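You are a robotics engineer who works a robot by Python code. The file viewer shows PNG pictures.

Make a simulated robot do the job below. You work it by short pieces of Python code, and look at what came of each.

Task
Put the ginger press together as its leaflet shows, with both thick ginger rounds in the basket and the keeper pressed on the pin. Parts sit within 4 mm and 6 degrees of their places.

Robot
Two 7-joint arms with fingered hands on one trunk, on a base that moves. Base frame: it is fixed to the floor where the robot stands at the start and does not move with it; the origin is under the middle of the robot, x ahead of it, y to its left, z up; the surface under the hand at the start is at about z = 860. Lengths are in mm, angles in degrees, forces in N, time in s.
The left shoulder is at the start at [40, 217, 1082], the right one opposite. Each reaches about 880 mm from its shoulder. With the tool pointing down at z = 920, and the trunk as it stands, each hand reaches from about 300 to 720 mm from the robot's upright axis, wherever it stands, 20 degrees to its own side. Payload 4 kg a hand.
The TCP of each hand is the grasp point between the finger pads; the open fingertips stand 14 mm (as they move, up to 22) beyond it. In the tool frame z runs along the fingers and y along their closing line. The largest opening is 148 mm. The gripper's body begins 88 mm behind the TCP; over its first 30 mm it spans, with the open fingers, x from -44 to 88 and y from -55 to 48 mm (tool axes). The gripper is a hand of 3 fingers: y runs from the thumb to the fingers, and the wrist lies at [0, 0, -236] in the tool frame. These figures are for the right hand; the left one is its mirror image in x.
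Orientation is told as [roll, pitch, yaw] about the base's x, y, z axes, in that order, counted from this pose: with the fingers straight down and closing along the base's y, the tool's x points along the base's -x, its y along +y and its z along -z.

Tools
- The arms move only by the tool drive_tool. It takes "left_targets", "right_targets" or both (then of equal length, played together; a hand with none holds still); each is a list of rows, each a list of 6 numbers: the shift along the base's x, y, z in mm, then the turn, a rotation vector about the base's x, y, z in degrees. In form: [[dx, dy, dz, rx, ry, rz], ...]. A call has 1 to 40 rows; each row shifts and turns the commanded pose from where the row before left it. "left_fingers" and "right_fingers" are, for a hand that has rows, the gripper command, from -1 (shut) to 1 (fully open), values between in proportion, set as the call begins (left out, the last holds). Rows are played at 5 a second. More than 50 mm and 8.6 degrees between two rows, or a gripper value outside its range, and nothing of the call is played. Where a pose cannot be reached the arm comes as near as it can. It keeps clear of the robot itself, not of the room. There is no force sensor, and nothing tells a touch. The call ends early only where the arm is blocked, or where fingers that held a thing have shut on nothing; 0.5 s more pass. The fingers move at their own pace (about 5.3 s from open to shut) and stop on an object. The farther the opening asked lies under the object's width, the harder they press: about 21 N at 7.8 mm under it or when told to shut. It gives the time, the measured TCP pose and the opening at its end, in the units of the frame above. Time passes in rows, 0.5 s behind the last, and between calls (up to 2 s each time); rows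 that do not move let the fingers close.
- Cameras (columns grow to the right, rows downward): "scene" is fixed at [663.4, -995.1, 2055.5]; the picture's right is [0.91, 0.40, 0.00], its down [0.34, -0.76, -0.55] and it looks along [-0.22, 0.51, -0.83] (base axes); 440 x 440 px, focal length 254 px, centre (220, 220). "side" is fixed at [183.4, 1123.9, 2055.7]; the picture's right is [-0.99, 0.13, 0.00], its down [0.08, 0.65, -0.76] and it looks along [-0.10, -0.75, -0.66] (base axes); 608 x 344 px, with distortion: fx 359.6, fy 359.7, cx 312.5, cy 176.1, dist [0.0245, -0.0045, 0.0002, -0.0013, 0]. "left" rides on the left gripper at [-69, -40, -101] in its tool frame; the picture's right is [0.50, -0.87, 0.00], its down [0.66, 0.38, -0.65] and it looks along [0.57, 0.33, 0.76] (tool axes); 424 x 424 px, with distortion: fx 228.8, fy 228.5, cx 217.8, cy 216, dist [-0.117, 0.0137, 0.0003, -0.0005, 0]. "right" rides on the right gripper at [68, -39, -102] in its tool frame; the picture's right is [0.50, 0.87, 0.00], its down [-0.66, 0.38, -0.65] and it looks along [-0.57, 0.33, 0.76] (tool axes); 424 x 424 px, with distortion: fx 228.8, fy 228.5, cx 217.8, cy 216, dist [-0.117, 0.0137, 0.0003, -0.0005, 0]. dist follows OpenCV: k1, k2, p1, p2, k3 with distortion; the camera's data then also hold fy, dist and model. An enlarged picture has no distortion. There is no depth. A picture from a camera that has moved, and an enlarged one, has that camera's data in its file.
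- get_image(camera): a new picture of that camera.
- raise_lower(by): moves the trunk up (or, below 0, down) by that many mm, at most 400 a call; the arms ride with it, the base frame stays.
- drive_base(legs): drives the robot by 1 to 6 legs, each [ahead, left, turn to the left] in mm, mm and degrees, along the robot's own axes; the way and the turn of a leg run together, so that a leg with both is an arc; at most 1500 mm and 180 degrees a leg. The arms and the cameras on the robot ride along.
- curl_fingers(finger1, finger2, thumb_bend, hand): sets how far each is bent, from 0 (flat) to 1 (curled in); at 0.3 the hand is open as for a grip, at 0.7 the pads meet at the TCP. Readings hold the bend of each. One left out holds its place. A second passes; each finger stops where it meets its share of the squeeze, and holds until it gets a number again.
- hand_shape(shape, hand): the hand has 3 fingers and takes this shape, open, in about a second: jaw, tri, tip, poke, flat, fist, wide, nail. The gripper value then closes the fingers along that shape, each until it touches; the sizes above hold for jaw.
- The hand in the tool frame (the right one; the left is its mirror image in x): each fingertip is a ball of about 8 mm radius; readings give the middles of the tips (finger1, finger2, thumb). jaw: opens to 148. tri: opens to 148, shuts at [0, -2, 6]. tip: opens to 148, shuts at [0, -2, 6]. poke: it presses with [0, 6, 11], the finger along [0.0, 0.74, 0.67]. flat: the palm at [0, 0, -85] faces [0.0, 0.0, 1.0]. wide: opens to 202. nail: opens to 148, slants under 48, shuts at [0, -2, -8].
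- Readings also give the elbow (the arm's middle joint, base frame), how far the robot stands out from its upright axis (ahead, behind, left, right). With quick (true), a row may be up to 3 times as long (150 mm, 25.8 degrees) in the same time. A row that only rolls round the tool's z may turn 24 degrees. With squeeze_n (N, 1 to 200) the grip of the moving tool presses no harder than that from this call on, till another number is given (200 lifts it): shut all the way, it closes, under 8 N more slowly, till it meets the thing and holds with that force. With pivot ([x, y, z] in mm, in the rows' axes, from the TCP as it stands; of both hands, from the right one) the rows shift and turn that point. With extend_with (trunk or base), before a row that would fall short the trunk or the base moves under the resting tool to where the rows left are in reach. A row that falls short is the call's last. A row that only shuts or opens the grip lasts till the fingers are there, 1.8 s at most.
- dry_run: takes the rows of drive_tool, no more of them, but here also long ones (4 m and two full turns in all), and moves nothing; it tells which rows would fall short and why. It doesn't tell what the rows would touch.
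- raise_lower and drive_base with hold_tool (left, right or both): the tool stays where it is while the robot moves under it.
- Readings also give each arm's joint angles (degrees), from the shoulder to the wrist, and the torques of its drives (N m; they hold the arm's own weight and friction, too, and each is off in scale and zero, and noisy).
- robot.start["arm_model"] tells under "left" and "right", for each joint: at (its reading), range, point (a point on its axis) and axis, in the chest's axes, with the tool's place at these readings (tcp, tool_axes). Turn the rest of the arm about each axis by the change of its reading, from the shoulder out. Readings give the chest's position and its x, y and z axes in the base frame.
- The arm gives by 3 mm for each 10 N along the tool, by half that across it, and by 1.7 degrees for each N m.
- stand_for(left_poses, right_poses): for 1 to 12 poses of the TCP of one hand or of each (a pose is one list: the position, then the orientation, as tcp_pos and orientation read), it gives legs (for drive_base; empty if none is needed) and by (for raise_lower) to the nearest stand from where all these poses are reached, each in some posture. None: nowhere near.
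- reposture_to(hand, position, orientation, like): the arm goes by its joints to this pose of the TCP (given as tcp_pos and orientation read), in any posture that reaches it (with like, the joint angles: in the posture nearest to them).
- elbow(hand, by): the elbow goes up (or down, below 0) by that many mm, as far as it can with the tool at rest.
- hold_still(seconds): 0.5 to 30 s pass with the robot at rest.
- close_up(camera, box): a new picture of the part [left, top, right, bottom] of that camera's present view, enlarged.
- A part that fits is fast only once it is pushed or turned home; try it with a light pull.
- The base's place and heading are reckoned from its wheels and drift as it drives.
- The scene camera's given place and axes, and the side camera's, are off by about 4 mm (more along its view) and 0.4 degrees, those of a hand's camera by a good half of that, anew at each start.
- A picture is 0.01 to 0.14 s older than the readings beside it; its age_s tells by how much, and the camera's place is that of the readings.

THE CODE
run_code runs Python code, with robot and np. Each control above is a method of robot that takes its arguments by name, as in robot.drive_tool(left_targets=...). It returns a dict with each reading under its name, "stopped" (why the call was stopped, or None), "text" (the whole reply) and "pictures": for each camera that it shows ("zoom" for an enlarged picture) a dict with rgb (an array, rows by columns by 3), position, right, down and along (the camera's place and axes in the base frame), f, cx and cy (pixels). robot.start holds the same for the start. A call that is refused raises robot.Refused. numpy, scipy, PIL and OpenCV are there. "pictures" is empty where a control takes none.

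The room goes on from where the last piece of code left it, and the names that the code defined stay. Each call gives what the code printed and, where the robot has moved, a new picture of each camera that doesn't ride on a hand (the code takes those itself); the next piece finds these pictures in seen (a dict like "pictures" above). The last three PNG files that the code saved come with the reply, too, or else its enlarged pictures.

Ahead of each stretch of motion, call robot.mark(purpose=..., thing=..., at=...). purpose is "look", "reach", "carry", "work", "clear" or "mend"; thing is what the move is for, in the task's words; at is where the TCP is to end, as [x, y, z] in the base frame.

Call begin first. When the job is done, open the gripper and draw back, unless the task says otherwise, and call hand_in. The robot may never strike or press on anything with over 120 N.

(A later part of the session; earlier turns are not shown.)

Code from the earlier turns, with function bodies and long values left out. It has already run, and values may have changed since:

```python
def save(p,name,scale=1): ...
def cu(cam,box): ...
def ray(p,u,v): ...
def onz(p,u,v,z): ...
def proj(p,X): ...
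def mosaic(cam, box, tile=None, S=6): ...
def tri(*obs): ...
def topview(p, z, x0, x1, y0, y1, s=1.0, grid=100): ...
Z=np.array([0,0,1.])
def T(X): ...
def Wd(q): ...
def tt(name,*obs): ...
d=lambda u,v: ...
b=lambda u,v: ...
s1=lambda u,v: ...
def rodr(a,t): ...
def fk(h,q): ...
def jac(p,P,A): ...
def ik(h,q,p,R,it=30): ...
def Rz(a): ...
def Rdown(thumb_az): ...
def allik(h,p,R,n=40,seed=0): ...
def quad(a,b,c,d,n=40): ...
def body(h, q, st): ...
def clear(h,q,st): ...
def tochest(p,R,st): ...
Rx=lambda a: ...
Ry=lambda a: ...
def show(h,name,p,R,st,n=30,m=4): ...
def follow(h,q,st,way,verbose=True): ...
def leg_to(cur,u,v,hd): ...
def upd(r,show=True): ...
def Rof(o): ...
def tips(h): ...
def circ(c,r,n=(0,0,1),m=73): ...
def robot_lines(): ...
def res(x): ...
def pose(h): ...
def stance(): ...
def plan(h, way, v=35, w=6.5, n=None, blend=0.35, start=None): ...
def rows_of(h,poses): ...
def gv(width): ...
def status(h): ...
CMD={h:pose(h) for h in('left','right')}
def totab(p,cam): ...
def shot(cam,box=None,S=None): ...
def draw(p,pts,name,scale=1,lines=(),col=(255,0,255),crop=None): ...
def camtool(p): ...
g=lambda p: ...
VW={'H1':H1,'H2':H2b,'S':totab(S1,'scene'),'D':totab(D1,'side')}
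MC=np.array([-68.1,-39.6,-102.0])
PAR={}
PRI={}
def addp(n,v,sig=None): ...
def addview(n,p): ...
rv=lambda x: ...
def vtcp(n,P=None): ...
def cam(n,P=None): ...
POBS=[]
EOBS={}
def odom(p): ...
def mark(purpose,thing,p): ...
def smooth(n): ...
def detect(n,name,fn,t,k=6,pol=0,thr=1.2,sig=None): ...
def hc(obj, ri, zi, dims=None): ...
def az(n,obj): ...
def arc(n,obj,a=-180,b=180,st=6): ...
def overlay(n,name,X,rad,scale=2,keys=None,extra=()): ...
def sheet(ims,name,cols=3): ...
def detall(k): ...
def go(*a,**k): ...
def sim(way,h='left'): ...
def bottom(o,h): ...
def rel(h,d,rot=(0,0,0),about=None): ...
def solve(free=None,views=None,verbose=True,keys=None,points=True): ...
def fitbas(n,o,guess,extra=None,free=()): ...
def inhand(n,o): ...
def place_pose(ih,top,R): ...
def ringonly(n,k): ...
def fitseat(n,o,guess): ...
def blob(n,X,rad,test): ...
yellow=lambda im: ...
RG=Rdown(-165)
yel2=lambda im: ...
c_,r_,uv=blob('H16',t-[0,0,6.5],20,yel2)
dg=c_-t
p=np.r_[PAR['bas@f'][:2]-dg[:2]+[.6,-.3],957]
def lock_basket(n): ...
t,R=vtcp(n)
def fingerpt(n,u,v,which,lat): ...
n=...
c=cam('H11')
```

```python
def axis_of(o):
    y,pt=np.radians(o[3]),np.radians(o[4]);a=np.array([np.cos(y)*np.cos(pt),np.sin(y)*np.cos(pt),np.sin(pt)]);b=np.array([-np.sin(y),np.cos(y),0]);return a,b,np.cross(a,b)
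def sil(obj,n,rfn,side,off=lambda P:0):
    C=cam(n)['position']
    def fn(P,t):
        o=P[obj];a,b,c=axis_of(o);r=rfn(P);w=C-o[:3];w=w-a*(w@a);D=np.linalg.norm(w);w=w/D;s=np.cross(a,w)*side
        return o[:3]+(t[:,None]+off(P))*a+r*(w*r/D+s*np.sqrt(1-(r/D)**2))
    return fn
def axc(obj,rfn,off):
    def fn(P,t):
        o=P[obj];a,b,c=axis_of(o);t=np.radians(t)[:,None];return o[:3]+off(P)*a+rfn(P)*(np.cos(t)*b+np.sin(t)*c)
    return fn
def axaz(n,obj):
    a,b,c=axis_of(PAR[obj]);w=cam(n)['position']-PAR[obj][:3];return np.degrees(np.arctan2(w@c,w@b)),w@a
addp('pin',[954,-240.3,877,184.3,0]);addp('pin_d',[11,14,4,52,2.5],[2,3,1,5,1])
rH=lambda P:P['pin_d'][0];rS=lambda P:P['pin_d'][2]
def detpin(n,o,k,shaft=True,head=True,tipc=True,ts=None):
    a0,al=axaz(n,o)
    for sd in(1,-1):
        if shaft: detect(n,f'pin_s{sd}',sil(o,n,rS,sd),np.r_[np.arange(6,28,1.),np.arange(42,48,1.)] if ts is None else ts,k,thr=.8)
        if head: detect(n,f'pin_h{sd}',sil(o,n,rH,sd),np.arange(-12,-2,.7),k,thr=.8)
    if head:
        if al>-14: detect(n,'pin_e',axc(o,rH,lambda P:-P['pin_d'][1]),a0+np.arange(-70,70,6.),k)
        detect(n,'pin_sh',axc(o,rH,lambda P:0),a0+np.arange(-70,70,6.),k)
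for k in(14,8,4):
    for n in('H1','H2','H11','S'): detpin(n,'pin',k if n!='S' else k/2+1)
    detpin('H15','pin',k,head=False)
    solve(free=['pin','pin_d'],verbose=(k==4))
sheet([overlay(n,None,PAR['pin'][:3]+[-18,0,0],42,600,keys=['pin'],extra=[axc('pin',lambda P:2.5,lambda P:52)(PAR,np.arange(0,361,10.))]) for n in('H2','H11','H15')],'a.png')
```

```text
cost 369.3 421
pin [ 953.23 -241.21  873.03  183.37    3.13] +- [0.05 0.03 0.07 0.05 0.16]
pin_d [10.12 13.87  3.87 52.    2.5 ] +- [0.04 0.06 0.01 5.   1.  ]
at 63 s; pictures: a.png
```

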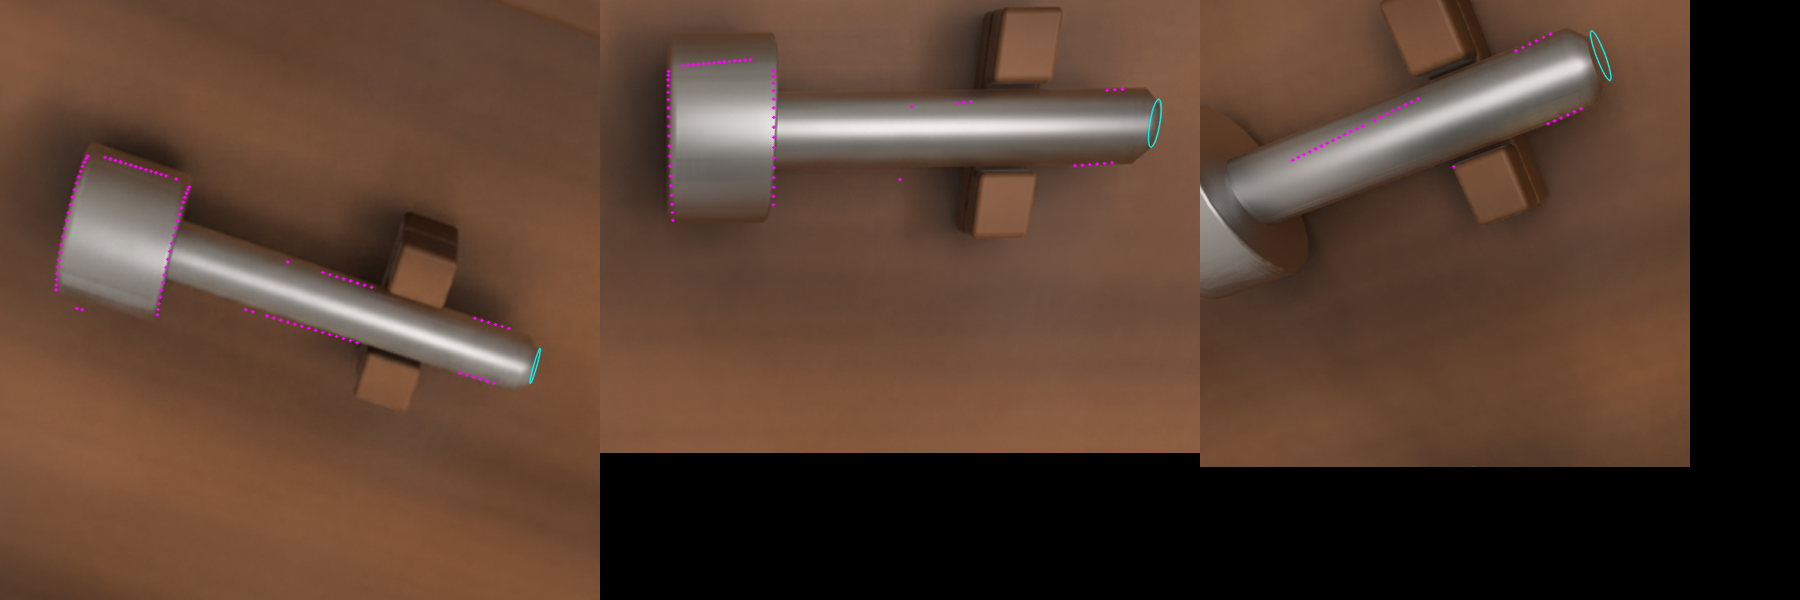

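```python
def ovmap(n,X,rad,size):
    c=cam(n);uv=proj(c,X);m=rad*c['f']/((X-c['position'])@c['along']);l,t=max(0,int(uv[0]-m)),max(0,int(uv[1]-m));s=size/(2*m)
    return lambda pts,ox=0,oy=0:(np.array(pts,float)+.5-[ox,oy])/s+[l,t]
def manual(n,name,fn,tr,px,sig=.7):
    c=cam(n);tr=np.array(tr,float);uv=proj(c,fn(PAR,tr));t=tr[[np.linalg.norm(uv-q,axis=1).argmin() for q in px]]
    tg=proj(c,fn(PAR,t+1e-3))-proj(c,fn(PAR,t));tg/=np.linalg.norm(tg,axis=1)[:,None];nr=np.stack([tg[:,1],-tg[:,0]],1)
    EOBS[(n,name)]=(fn,t,np.array(px),nr/20,sig/20)
X=PAR['pin'][:3]+[-18,0,0];mp={n:ovmap(n,X,42,600) for n in('H2','H11','H15')}
MAN={'H11':(600,dict(h=[[(680,33),(770,33)],[(680,222),(760,221)]],s=[[(785,91),(1140,88)],[(785,169),(1130,164)]])),
'H15':(1200,dict(s=[[(1240,158),(1560,30)],[(1275,221),(1592,107)]])),
'H2':(0,dict(h=[[(98,143),(185,173)],[(62,298),(148,322)]],s=[[(190,224),(522,333)],[(172,277),(508,387)]]))}
for k in [k for k in EOBS if k[1].startswith('pin')]: del EOBS[k]
PAR['pin']=np.array([953.5,-241,876.5,183.5,0])
for it in range(2):
  for n,(ox,dd) in MAN.items():
    for part,ls in dd.items():
        for j,l_ in enumerate(ls):
            px=mp[n](l_,ox);tr=np.arange(-14,52,.5)
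            best=min((1,-1),key=lambda sd:np.linalg.norm(proj(cam(n),sil('pin',n,rH if part=='h' else rS,sd)(PAR,tr))-px[0],axis=1).min())
            manual(n,f'pin_{part}{j}',sil('pin',n,rH if part=='h' else rS,best),tr,px,1.5)
  a0=axaz('H11','pin')[0];tr=a0+np.arange(-80,80,2.)
  manual('H11','pin_e',axc('pin',lambda P:P['pin_d'][0]-.7,lambda P:-P['pin_d'][1]),tr,mp['H11']([(668,125)],600));manual('H11','pin_sh',axc('pin',lambda P:P['pin_d'][0]-.7,lambda P:0),tr,mp['H11']([(778,110)],600))
  manual('H11','pin_tip',axc('pin',lambda P:2.4,lambda P:P['pin_d'][3]),tr,mp['H11']([(1161,118)],600))
  solve(free=['pin','pin_d'],verbose=bool(it))
def pin_lines(o,n):
    d=PAR['pin_d'];T_=np.arange(0,361,6.)
    return [sil(o,n,rS,s)(PAR,np.array([0,d[3]-2])) for s in(1,-1)]+[sil(o,n,rH,s)(PAR,np.array([-d[1],0.])) for s in(1,-1)]+[axc(o,lambda P:r,lambda P:x)(PAR,T_) for r,x in[(d[0],0),(d[0],-d[1]),(2.4,d[3])]]
sheet([overlay(n,None,X,42,500,keys=[],extra=pin_lines('pin',n)) for n in('H1','H11','D2')],'a.png')
def dcyl(X,o,r,x0,x1):
    a,b,c=axis_of(o);w=X-o[:3];x=w@a;rr=np.linalg.norm(w-x[:,None]*a,axis=1);return np.hypot(np.maximum(0,rr-r),np.maximum(0,np.maximum(x0-x,x-x1)))
def fing(tc,a,r):
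    e=np.array([np.cos(np.radians(a)),np.sin(np.radians(a)),0]);s=np.linspace(0,1,12)[:,None]
    return tc+e*(r+17*s)+Z*(-6+19*s),8+1.5*s[:,0]**2
best=[]
for a in np.arange(140,225,2.5):
  for du in np.arange(-4,4.1,1):
    for dv in np.arange(-6,9.1,1):
      for r_ in(23,24,25,26,27):
        tc=np.r_[PAR['g2'][:2]+[du,dv],881];cs=[9,9,9]
        for k in range(3):
            Pn,rad=fing(tc,a+120*k,r_)
            cs=np.minimum(cs,[np.linalg.norm(Pn[0,:2]-PAR['g2'][:2])-21.7,np.hypot(max(0,1032.5-Pn[0,0]),3.5)-8,(dcyl(Pn,PAR['pin'],PAR['pin_d'][0],-PAR['pin_d'][1],0)-rad).min()])
        best.append((round(cs.min(),1),a,du,dv,r_,*cs.round(1)))
best.sort(reverse=True);print(np.array(best[:10]))
show('left','g2',(1009,-236,880),Rdown(172),stance(),n=40,m=5)
```

```text
cost 36.4 38
pin [ 953.72 -243.7   875.83  180.17   -0.53] +- [0.13 0.04 0.27 0.07 0.57]
pin_d [ 9.95 14.3   3.9  52.51  2.5 ] +- [0.06 0.11 0.04 0.26 1.  ]
[[  1.5 167.5  -3.    1.   25.    1.6   1.8   1.5]
 [  1.5 165.   -4.    1.   25.    1.5   2.    2.2]
 [  1.4 167.5  -4.    3.   27.    1.4   1.4   1.9]
 [  1.4 167.5  -4.    2.   26.    1.4   2.1   1.4]
 [  1.3 172.5   0.    0.   23.    1.3   1.6   1.3]
 [  1.3 170.   -1.    0.   24.    1.7   1.3   1.3]
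 [  1.3 165.   -4.    2.   26.    1.6   1.3   2.7]
 [  1.3 165.   -4.    1.   26.    2.4   1.3   1.9]
 [  1.2 162.5  -4.    1.   25.    1.3   1.2   3.5]
 [  1.1 172.5   0.    1.   24.    1.4   1.1   1.4]]
g2 6
    [ 86  53 146  50  36  59 131] elbow [ 796. -313. 1279.] 5 wall
    [ 81  48 136  50  50  66 124] elbow [ 790. -332. 1259.] 5 wall
    [ 77  46 130  50  57  71 120] elbow [ 785. -341. 1246.] 5 wall
    [ 39  39  77  50 110 117 116] elbow [ 738. -304. 1116.] 5 wall
    [ 35  40  71  50 117 120 118] elbow [ 735. -289. 1108.] 5 wall
at 63 s; pictures: a.png
```

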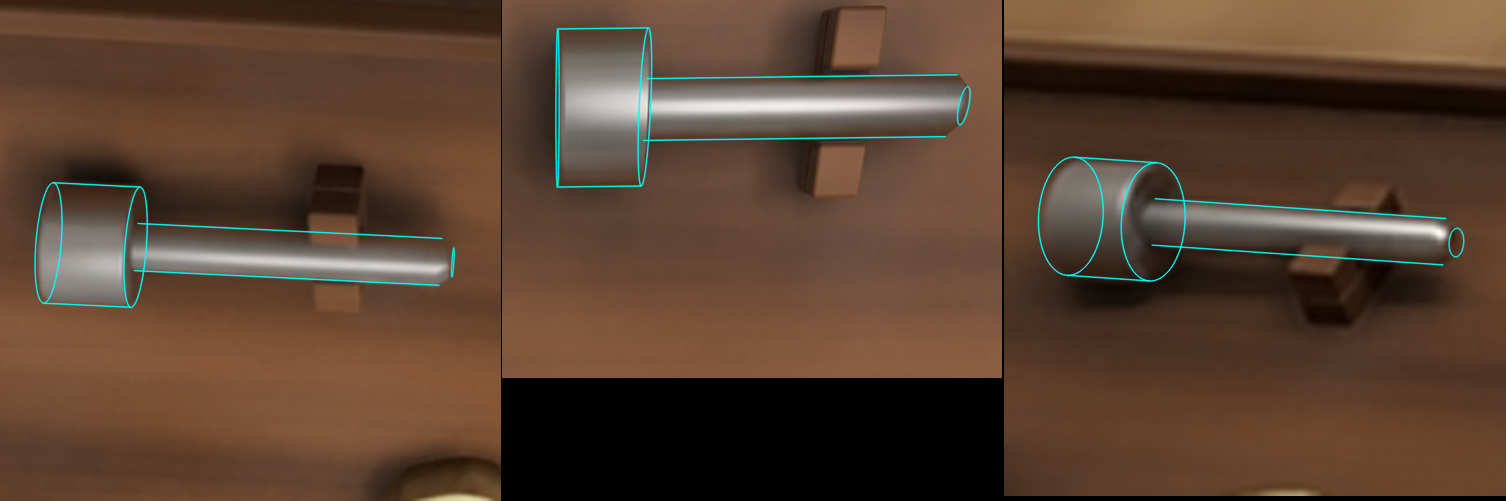

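```python
p0=CMD['left'][0]
way=[(p0+[0,0,32],Rdown(-163)),((865,-370,1010),Rdown(-120)),((895,-290,1000),Rdown(-55)),((960,-245,970),Rdown(10)),((1005.5,-235,935),Rdown(45)),((1005.5,-235,905),Rdown(45))]
sim(way+[((1006,-235,879),Rdown(45)),((1000,-240,960),Rdown(45)),((875,-330,990),Rdown(55)),((864,-437,957),Rdown(60)),((922,-51,915),Rdown(110)),((864,-437,980),Rdown(90)),((828,-120,890),Rdown(120))])
go('left',way,w=8.2,v=30,dry=True)
mark('reach','thick ginger round',(1006,-235,880))
go('left',way,w=8.2,v=30,width=35)
addview('H19',shot('left',[40,0,424,340],6));addview('S4',shot('scene'))
n='H19';c_,r_,uv=blob(n,PAR['g2'],22,yel2);print(c_,r_,vtcp(n)[0]);save(VW[n],'a.png',.45)
ex=[hc('bas@f',1,None)(PAR,np.arange(0,361,6.)),circ(PAR['bas@f']-[0,0,29],13.5)]
sheet([overlay('S4',None,PAR['bas@f']-[0,0,15],45,600,extra=ex)],'b.png')
```

```text
0          [  80   81  -97   98 -120   89 -108] elbow [ 793. -179. 1300.] 134 tofu tofu 136 err 0.0
1          [  81   92  -95  104 -120   91  -71] elbow [ 773. -115. 1312.] 133 tofu tofu 133 err 0.0
2          [  82  100  -99   99 -117   87  -17] elbow [ 748.  -67. 1317.] 69 wall tofu 136 err 0.0
3          [  85   97 -108   79 -108   80   33] elbow [ 757.  -83. 1310.] 54 wall tofu 130 err 0.0
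4          [  81   88 -116   60  -91   71   56] elbow [ 779. -132. 1299.] 8 wall tofu 126 err 0.0
5          [  76   85 -119   56  -82   64   55] elbow [ 785. -150. 1289.] 8 wall tofu 122 err 0.0
6          [  70   81 -120   52  -73   60   53] elbow [ 788. -167. 1276.] 8 wall tofu 117 err 0.0
7          [  87   91 -115   64 -100   78   58] elbow [ 774. -117. 1304.] 9 wall tofu 127 err 0.0
8          [  91   96 -108  102 -119   87  101] elbow [ 760.  -89. 1308.] 32 wall tofu 129 err 0.0
9          [  88   79 -111   96 -115   79  119] elbow [ 795. -190. 1303.] 129 tofu tofu 141 err 0.0
10         [  90  114 -125   73  -97   66  112] elbow [ 692.    3. 1300.] 38 leaf tofu 108 err 0.0
11         [  87   81 -106   97 -117   85  147] elbow [ 794. -182. 1305.] 62 leaf tofu 141 err 0.0
12         [  82  116 -127  102 -111   55  156] elbow [ 678.   16. 1318.] 75 tofu tofu 75 err 0.0
30 every row is in reach
left fingertips at the last pose, as now bent (base frame): [[920.0, -407.0, 900.0], [951.0, -451.0, 900.0], [972.0, -404.0, 900.0]]
left t 69.2 tcp [1004.5 -234.1  906.3] off [-1.   0.9  1.3] [ 0.21  0.21 -0.18] w 34.6 tips [[-22.6, 13.0, 6.8], [22.3, 12.7, 5.2], [-0.5, -25.0, 5.2]] 
   q [78.5, 86.0, -119.8, 57.3, -83.4, 65.4, 55.2] elbow [ 783. -146. 1290.] tau [7.39, 3.11, 2.92, -1.3, 0.16, -0.1, 0.03] chest [164.8, -358.6, 1315.6] base [158.9, -355.5, -75.1]
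[1005.97546591 -236.00316857  874.63203244] 13.52496266067646 [1003.9634451  -232.84698664  906.54221708]
at 69 s; pictures: scene, side, a.png, b.png
```

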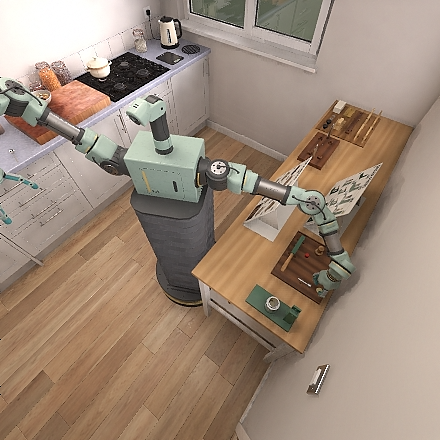

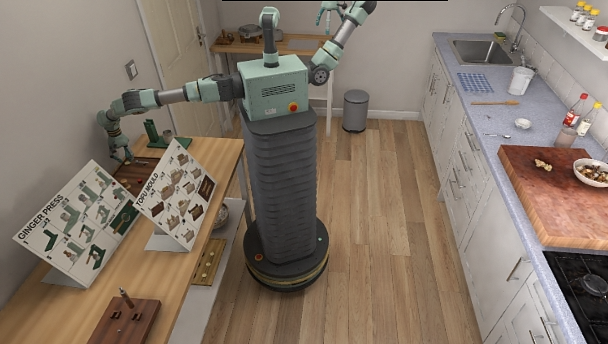

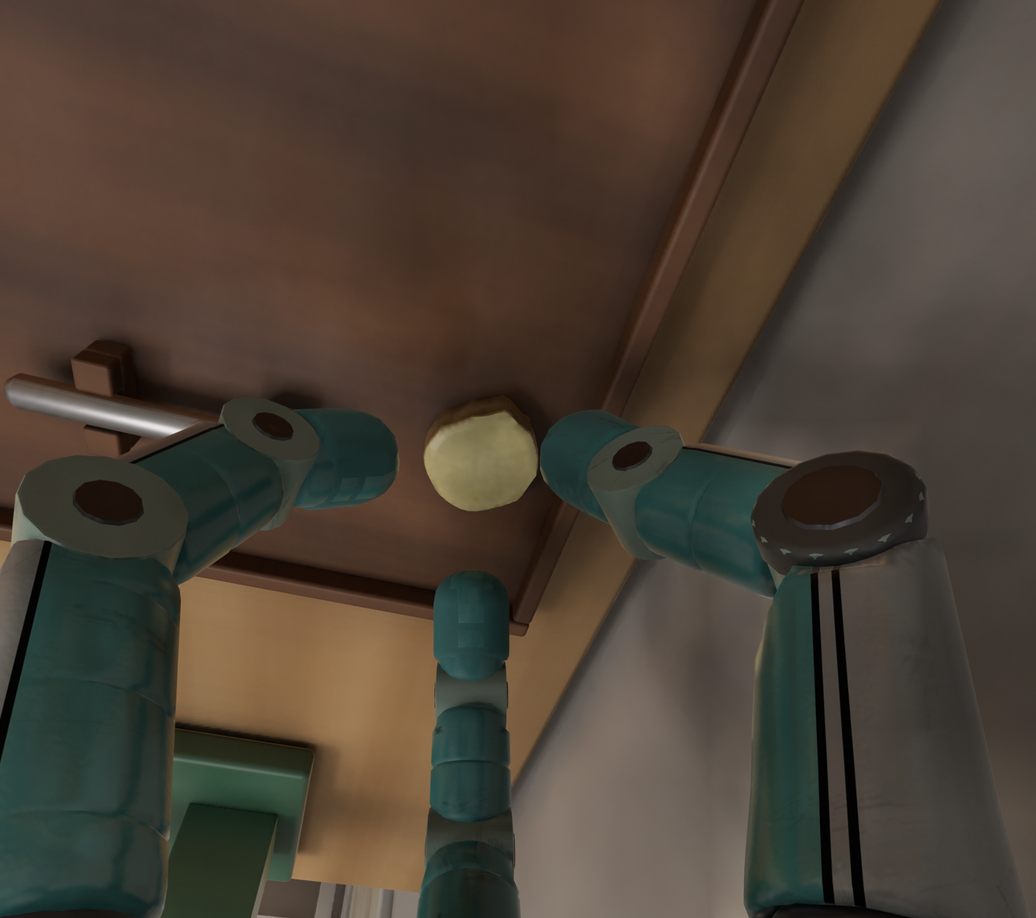

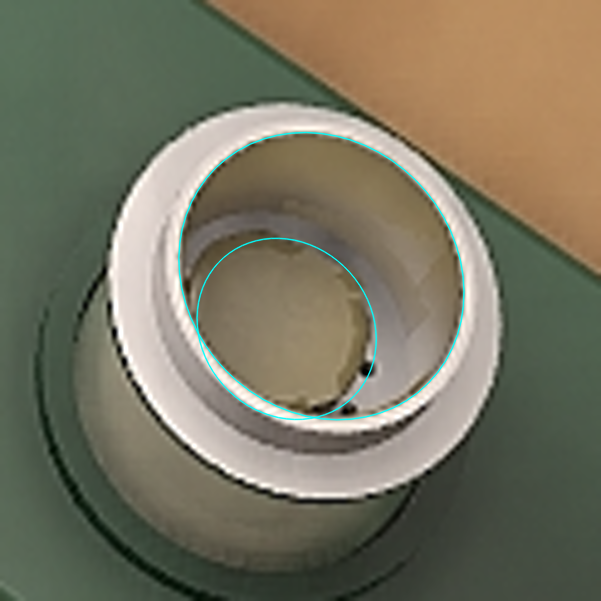

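```python
POBS.append(('H19',(lambda P:P['g2']),uv,1.5));PRI['v_H19'][1][:3]=1.5
go('left',[rel('left',[-1.5,-1.7,-10]),rel('left',[-1.7,-1.7,-26.7])],v=10)
addview('H20',shot('left',[100,60,340,300],6));t,R=vtcp('H20');print(blob('H20',np.r_[t[:2],874.6],20,yel2)[0]-t)
ims=[overlay('H20',None,t,50,600)]
if pose('left')[0][2]<882.3:
    go('left',width=0,hold=1,squeeze_n=8)
    mark('carry','thick ginger round',(863.6,-437.4,957))
    go('left',[rel('left',[0,0,27])],v=10)
    addview('H21',shot('left',[100,60,340,300],6));t,R=vtcp('H21');c_,r_,uv=blob('H21',t-[0,0,6.5],20,yel2);print(c_-t,r_);dgt=R.T@(c_-t)
    ims.append(overlay('H21',None,t,50,600))
sheet(ims,'a.png');save(mosaic('side',[90,130,191,187]),'b.png',1.5)
```

```text
left t 70.6 tcp [1002.9 -235.5  881.3] off [-0.9  1.2  3. ] [ 0.14 -0.14 -0.18] w 35.1 tips [[-22.4, 12.5, 5.9], [22.5, 11.8, 5.3], [-0.5, -25.0, 5.2]] 
   q [72.4, 82.9, -120.6, 54.2, -75.0, 59.9, 53.8] elbow [ 784. -162. 1277.] tau [6.4, 3.05, 2.17, -1.55, 0.25, 0.15, -0.03] chest [164.8, -358.6, 1314.4] base [158.9, -355.5, -75.1]
[ 3.49761884 -2.77128092 -6.32686349]
left t 72.2 tcp [1005.  -236.1  880.6] off [1.2 0.6 2.3] [ 0.07 -0.07 -0.18] w 27.8 tips [[-11.7, 6.9, 4.6], [20.1, 11.4, 4.6], [0.1, -22.4, 5.0]] 
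   q [72.3, 82.8, -120.6, 54.1, -74.8, 59.9, 53.7] elbow [ 784. -162. 1280.] tau [7.03, 3.87, 2.36, -1.56, 0.09, -0.01, -0.04] chest [165.2, -358.7, 1314.4] base [158.9, -355.5, -75.1]
left t 73.7 tcp [1002.5 -236.1  906.5] off [-1.3  0.6  1.2] [ 0.21 -0.07 -0.18] w 28.6 tips [[-11.7, 6.9, 4.6], [20.9, 10.7, 5.3], [0.6, -23.2, 4.0]] 
   q [77.9, 86.3, -118.8, 58.4, -84.4, 65.2, 56.3] elbow [ 779. -145. 1291.] tau [7.92, 3.19, 3.61, -1.26, 0.07, 0.17, 0.04] chest [166.4, -357.8, 1314.8] base [158.9, -355.5, -75.1]
[ 4.61175107 -4.44432717 -6.5       ] 13.012911223326515
at 74 s; pictures: scene, side, a.png, b.png
```

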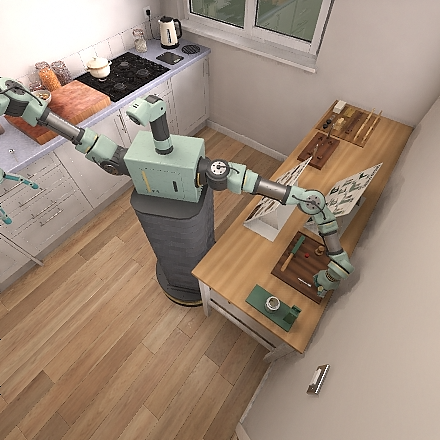

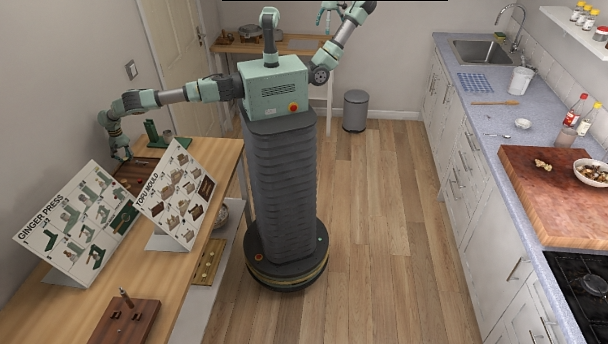

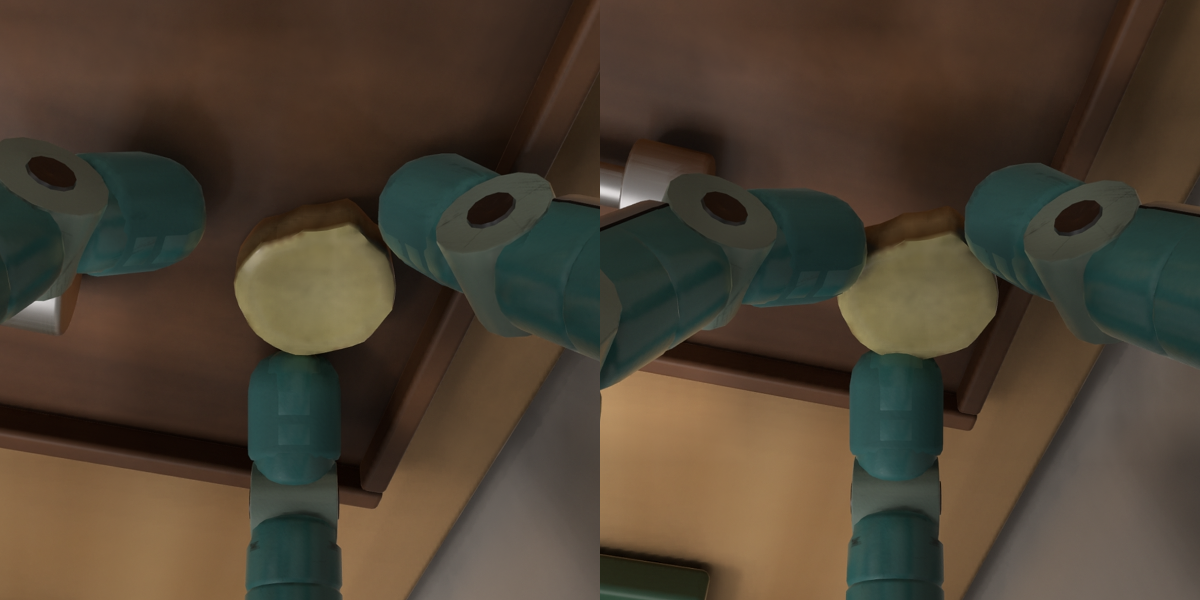

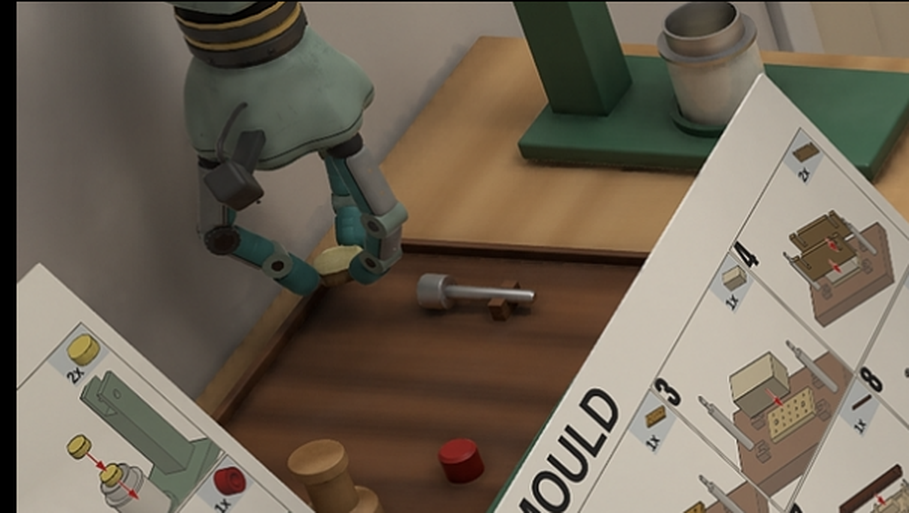

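```python
RG=Rdown(55);dg=RG@dgt
p=np.r_[PAR['bas@f'][:2]-dg[:2]+[-1.5,-.3],957.5]
go('left',[((990,-245,965),Rdown(45)),((868,-335,990),RG),(p+[0,0,30],RG),(p,RG)],v=32)
addview('H22',shot('left',[40,20,424,360],6))
n='H22';PRI['v_'+n][1][:3]=1.5;PAR['v_'+n][:3]=[3,0,0];lock_basket(n);t,R=vtcp(n);print(t,blob(n,t-[0,0,6.5],22,yel2)[0],PAR['bas@f'])
addview('D4',shot('side',[120,110,221,167]))
sheet([overlay(n,None,PAR['bas@f']-[0,0,15],50,700),overlay('D4',None,PAR['bas@f'],50,700)],'a.png')
```

```text
left t 76.8 tcp [ 855.3 -434.   960.2] off [-1.5  0.1  2.7] [ 0.07  0.44 -0.28] w 28.0 tips [[-11.7, 6.9, 4.6], [20.4, 10.7, 5.0], [0.6, -23.2, 4.0]] 
   q [86.0, 81.2, -108.3, 98.6, -116.7, 80.5, 114.3] elbow [ 791. -182. 1305.] tau [11.56, 0.82, 4.95, 0.09, 0.23, 0.04, 0.08] chest [164.7, -358.0, 1317.2] base [158.9, -355.5, -75.1]
cost 31.3 98
v_H22 [ 2.45  0.52  0.08 -0.32 -0.04 -0.  ] +- [0.1  0.18 0.39 0.09 0.07 0.12]
[ 857.31311228 -433.06195492  959.30915513] [ 862.58372845 -436.54825542  952.80915513] [ 863.63773352 -437.36925539  941.5024138 ]
at 77 s; pictures: scene, side, a.png
```

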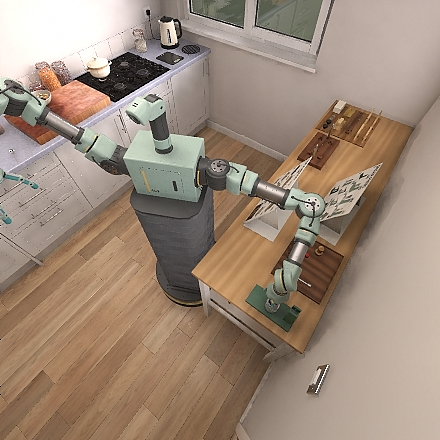

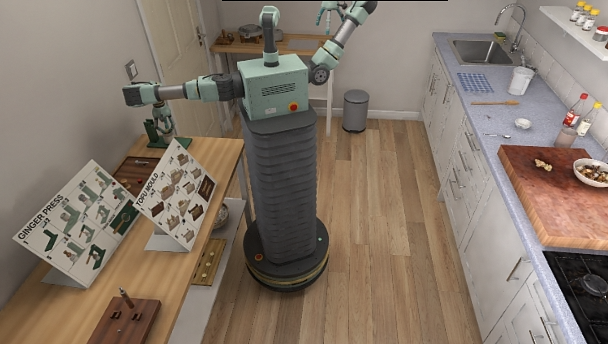

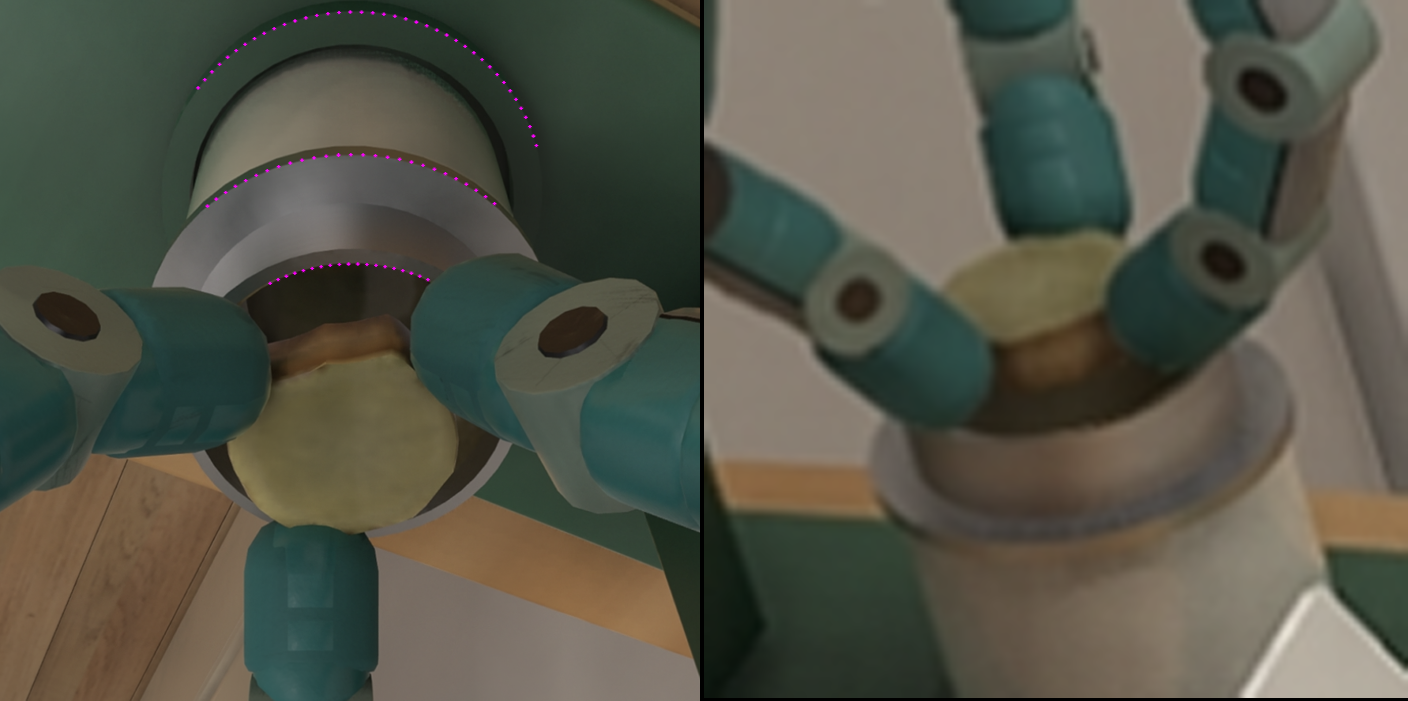

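```python
go('left',[rel('left',[.7,-.8,-3.8])],n=2)
mark('clear','thick ginger round',CMD['left'][0])
go('left',width=44,hold=1)
addview('H23',shot('left',[40,20,424,360],6));addview('S5',shot('scene',[245,270,318,343]))
sheet([overlay('H23',None,PAR['bas@f']-[0,0,15],45,600),overlay('S5',None,PAR['bas@f']-[0,0,15],45,600,extra=[circ(PAR['bas@f']-[0,0,21],13.5)])],'a.png')
def plu_lines(o,n,prof):
    return [circ(PAR[o][:3]-[0,0,h],r) for r,h in prof]
prof=[(13.9,0),(13.9,9),(9.5,37),(19,37),(19,52)]
sheet([overlay(n,None,PAR['plu']-[0,0,26],42,600,keys=[],extra=plu_lines('plu',n,prof)) for n in('H9','H11','H2')],'b.png')
```

```text
left t 77.8 tcp [ 854.9 -435.7  956. ] off [-2.6 -0.8  2.3] [-0.02  0.5  -0.28] w 28.8 tips [[-11.7, 6.9, 4.6], [19.7, 11.8, 4.8], [0.2, -22.4, 5.5]] 
   q [85.4, 80.9, -108.4, 97.9, -116.3, 79.6, 114.3] elbow [ 794. -182. 1304.] tau [10.94, 0.32, 4.36, 0.08, 0.12, -0.17, 0.09] chest [163.4, -358.6, 1317.4] base [158.9, -355.5, -75.1]
left t 79.5 tcp [ 855.6 -435.1  957. ] off [-1.9 -0.2  3.3] [-0.21  0.39 -0.18] w 46.0 tips [[-26.2, 14.8, 6.1], [29.8, 18.5, 6.7], [-0.3, -30.5, 6.2]] 
   q [85.5, 81.0, -108.3, 98.2, -116.5, 79.5, 114.5] elbow [ 792. -182. 1302.] tau [10.95, 1.09, 3.82, 0.64, 0.06, -0.08, -0.03] chest [163.3, -358.4, 1317.4] base [158.9, -355.5, -75.1]
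at 79 s; pictures: scene, side, a.png, b.png
```

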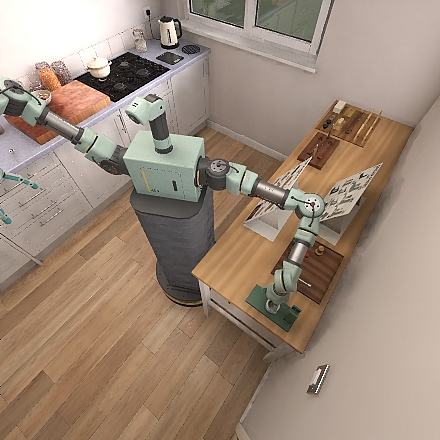

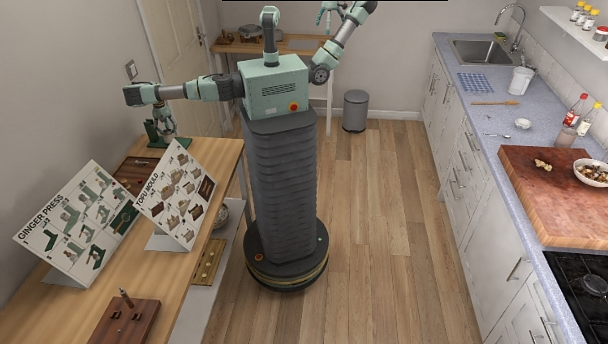

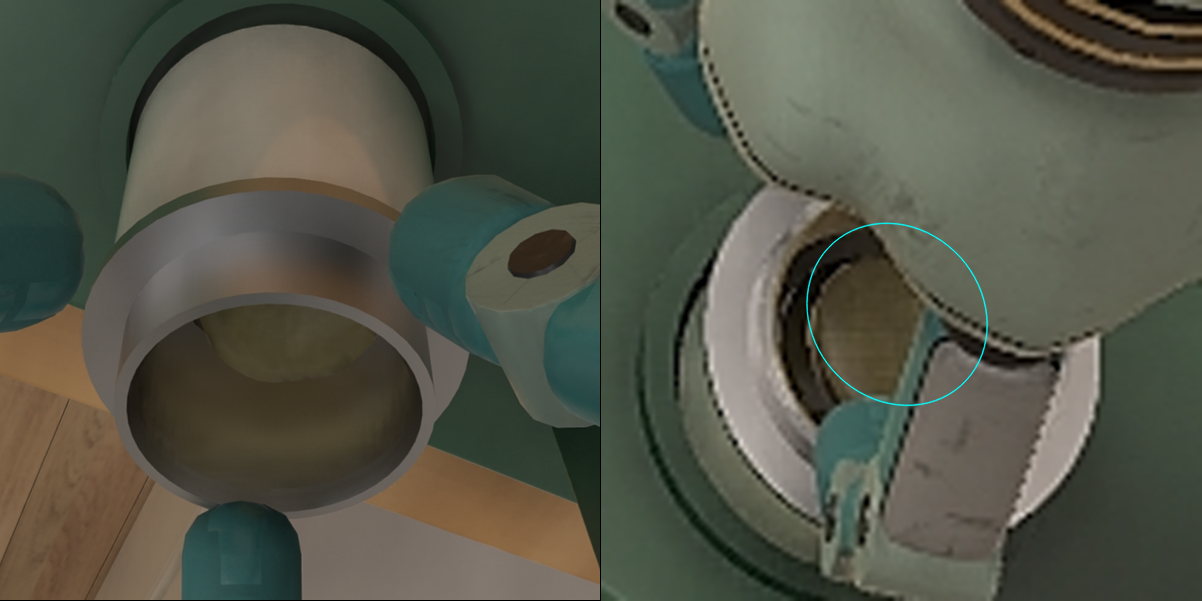

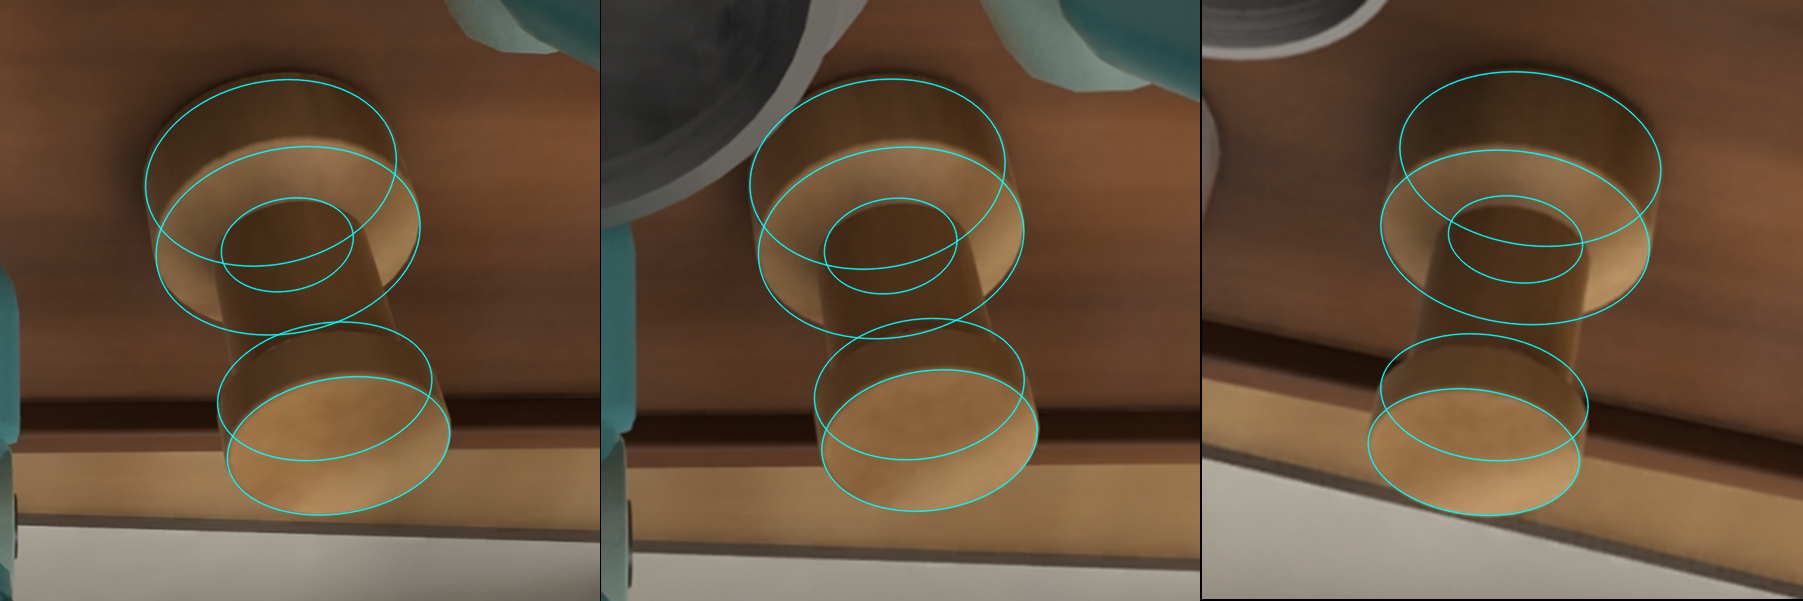

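```python
n='H23';PRI['v_'+n][1][:3]=1.5;PAR['v_'+n][:3]=[2.4,.5,0]
for k in(16,8,4): ringonly(n,k);solve(free=['v_'+n],views=[n],verbose=(k==4))
px=ovmap(n,PAR['bas@f']-[0,0,15],45,600)
o='bas@23';addp(o,[865,-443,942,5,1],[9,9,9,9,9])
for k in(30,16,8,4):
    detect(n,'bas_i',hc(o,1,None),arc(n,o),k,pol=-1);detect(n,'bas_f',hc(o,2,3),arc(n,o,-35,100,3),k,pol=1);solve(free=[o],views=[n],verbose=(k==4))
t,R=vtcp(n);print(t,(t+VW[n]['tips']@R.T).round(1))
addview('D5',shot('side',[120,110,221,167]))
sheet([overlay(n,None,PAR['bas@f']-[0,0,15],50,700),overlay('D5',None,PAR['bas@f']-[0,0,20],60,700)],'a.png')
```

```text
cost 5.7 52
v_H23 [ 3.15  0.59  0.71  0.01 -0.03  0.  ] +- [0.19 0.22 0.78 0.12 0.12 0.12]
cost 31.4 26
bas@23 [ 863.8  -441.73  943.51    3.86   -1.9 ] +- [0.1  0.31 0.25 1.21 0.38]
[ 858.12491222 -434.48196376  957.46445346] [[ 828.2 -431.5  951.5]
 [ 871.8 -466.8  950.8]
 [ 875.4 -409.4  951.1]]
at 79 s; pictures: a.png
```

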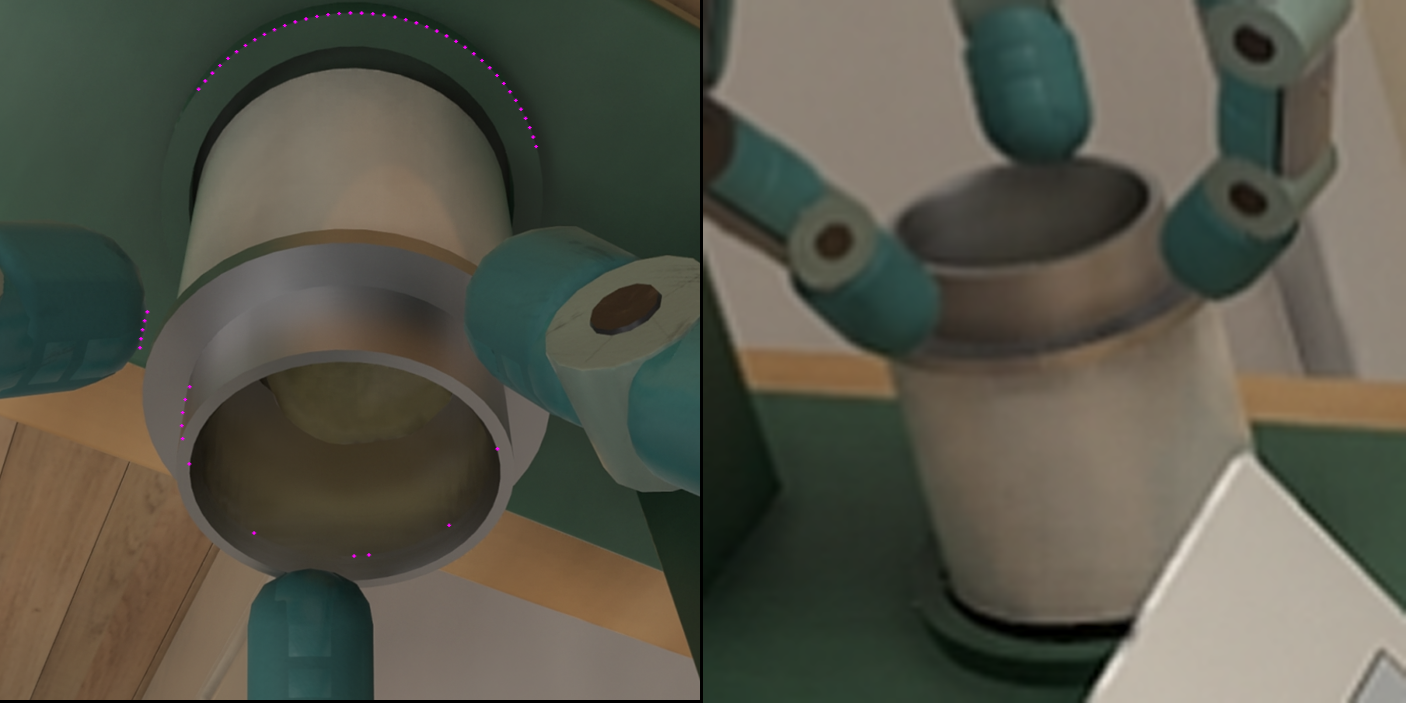

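```python
mp_=ovmap(n,PAR['bas@f']-[0,0,15],50,700);addp(o,[867,-446,944,7,3],[9,9,9,9,9])
for it in range(3):
    manual(n,'bas_i',hc(o,1,None),np.arange(0,360,1.),mp_([(347,362),(190,465),(500,468),(400,574),(245,553),(450,400),(240,395)]))
    manual(n,'bas_f',hc(o,2,3),np.arange(0,360,1.),mp_([(347,243),(143,395),(230,276),(165,470),(547,420)]))
    solve(free=[o],views=[n],verbose=False)
for k in(8,4):
    detect(n,'bas_i',hc(o,1,None),arc(n,o),k,pol=-1);detect(n,'bas_f',hc(o,2,3),arc(n,o,-35,100,3),k,pol=0);solve(free=[o],views=[n],verbose=(k==4))
dd=PAR['bas@f']-PAR[o][:3];dd[2]=0;print(dd)
if 4<np.linalg.norm(dd)<13:
    dd*=1-1.2/np.linalg.norm(dd)
    mark('mend','basket',CMD['left'][0]+dd)
    go('left',[rel('left',dd)],v=2.5)
    addview('H24',shot('left',[40,20,424,360],6));addview('D6',shot('side',[120,110,221,167]))
    sheet([overlay('H24',None,PAR['bas@f']-[0,0,15],50,600),overlay('D6',None,PAR['bas@f']-[0,0,20],60,600)],'a.png')
```

```text
cost 1.4 108
bas@23 [ 866.96 -446.62  944.65    7.34    2.42] +- [0.04 0.09 0.15 0.2  0.16]
[-3.31732319  9.25553722  0.        ]
left t 81.0 tcp [ 853.2 -428.5  956.9] off [-1.4 -1.7  3.2] [-0.27  0.31 -0.38] w 44.4 tips [[-26.2, 14.8, 6.1], [28.0, 15.7, 6.7], [-0.3, -30.5, 6.2]] 
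   q [85.3, 82.1, -108.2, 99.3, -116.9, 79.4, 114.5] elbow [ 792. -176. 1306.] tau [9.51, 1.59, 3.64, 0.45, 0.07, 0.22, -0.04] chest [163.3, -358.7, 1317.4] base [158.9, -355.5, -75.1]
at 81 s; pictures: scene, side, a.png
```

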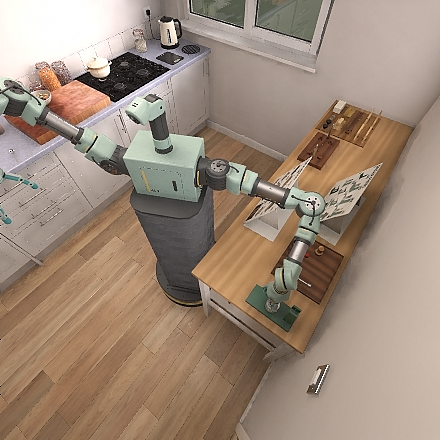

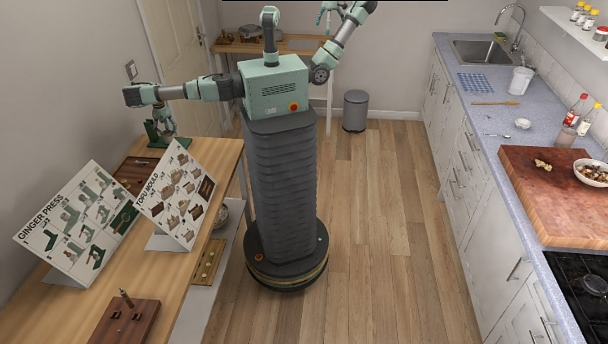

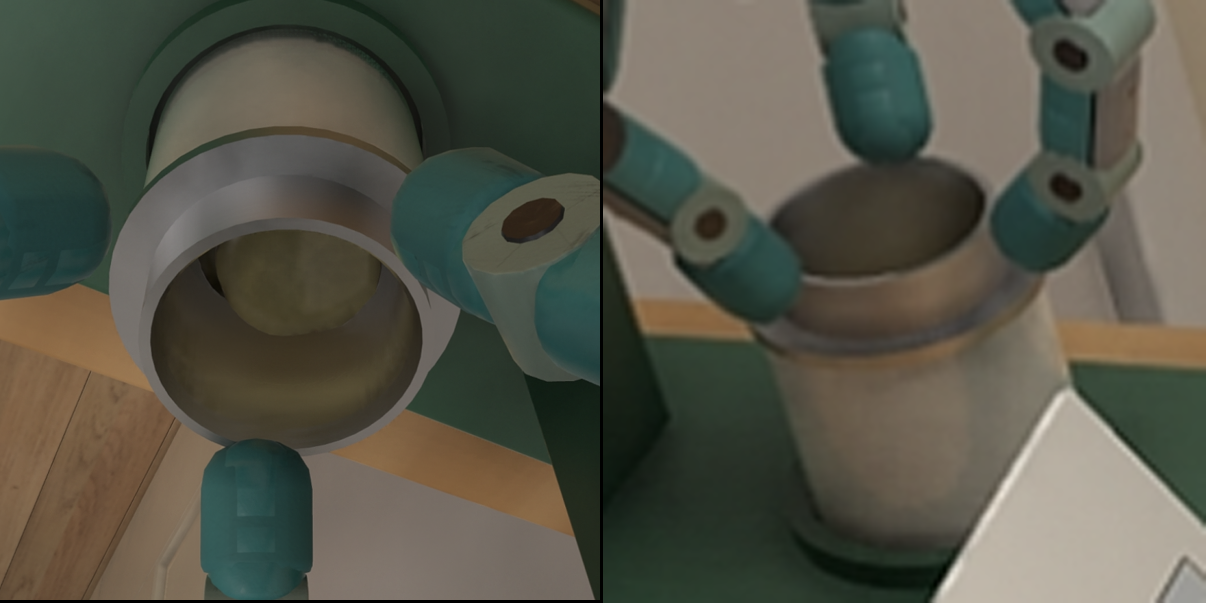

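```python
mark('clear','basket',CMD['left'][0]+[0,0,35])
go('left',[rel('left',[0,0,36])],v=20)
addview('H25',shot('left',[40,20,424,360],6))
RP=Rdown(112)
way=[((865,-340,1005),Rdown(75)),((905,-120,985),RP),((920,-52,965),RP),((920,-52,941),RP)]
sim(way)
mark('reach','plunger',(921,-51.5,919))
go('left',way,v=32)
addview('H26',shot('left',[0,0,424,360],6));addview('S6',shot('scene'))
sheet([overlay('H25',None,PAR['bas@f']-[0,0,15],45,600),overlay('S6',None,PAR['bas@f']-[0,0,15],45,600,extra=[circ(PAR['bas@f']-[0,0,21],13.5),circ(PAR['bas@f'],21)])],'a.png');save(VW['H26'],'b.png',.4)
```

```text
left t 82.3 tcp [ 854.5 -426.7  991.3] off [-0.1  0.   1.6] [ 0.09  0.3  -0.18] w 43.2 tips [[-26.2, 14.8, 6.1], [25.9, 15.4, 5.9], [-0.3, -30.5, 6.2]] 
   q [89.0, 84.0, -105.7, 101.2, -118.7, 87.4, 111.2] elbow [ 791. -165. 1312.] tau [11.77, 0.65, 5.27, 0.54, 0.06, 0.23, 0.04] chest [164.5, -357.0, 1318.3] base [158.9, -355.5, -75.1]
0          [  90   96 -105  105 -121   90  122] elbow [ 761.  -90. 1311.] 131 tofu tofu 131 err 0.0
1          [  91  118 -109   91 -116   86  125] elbow [ 677.   17. 1306.] 109 wall tofu 117 err 0.0
2          [  93  119 -114   78 -111   82  112] elbow [ 669.   24. 1297.] 46 leaf tofu 109 err 0.0
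3          [  97  118 -119   76 -110   79  112] elbow [ 673.   19. 1286.] 48 leaf tofu 97 err 0.0
left t 85.9 tcp [918.7 -51.2 941.3] off [-1.3  0.8  0.3] [-0.17  0.15 -0.18] w 43.2 tips [[-26.2, 14.8, 6.1], [25.9, 15.4, 5.9], [-0.3, -30.5, 6.2]] 
   q [100.1, 119.4, -118.8, 75.7, -113.2, 82.3, 109.7] elbow [ 664.   20. 1277.] tau [-4.41, -2.1, 4.28, 0.12, 0.12, 0.01, 0.07] chest [165.1, -355.9, 1317.0] base [158.9, -355.5, -75.1]
at 86 s; pictures: scene, side, a.png, b.png
```

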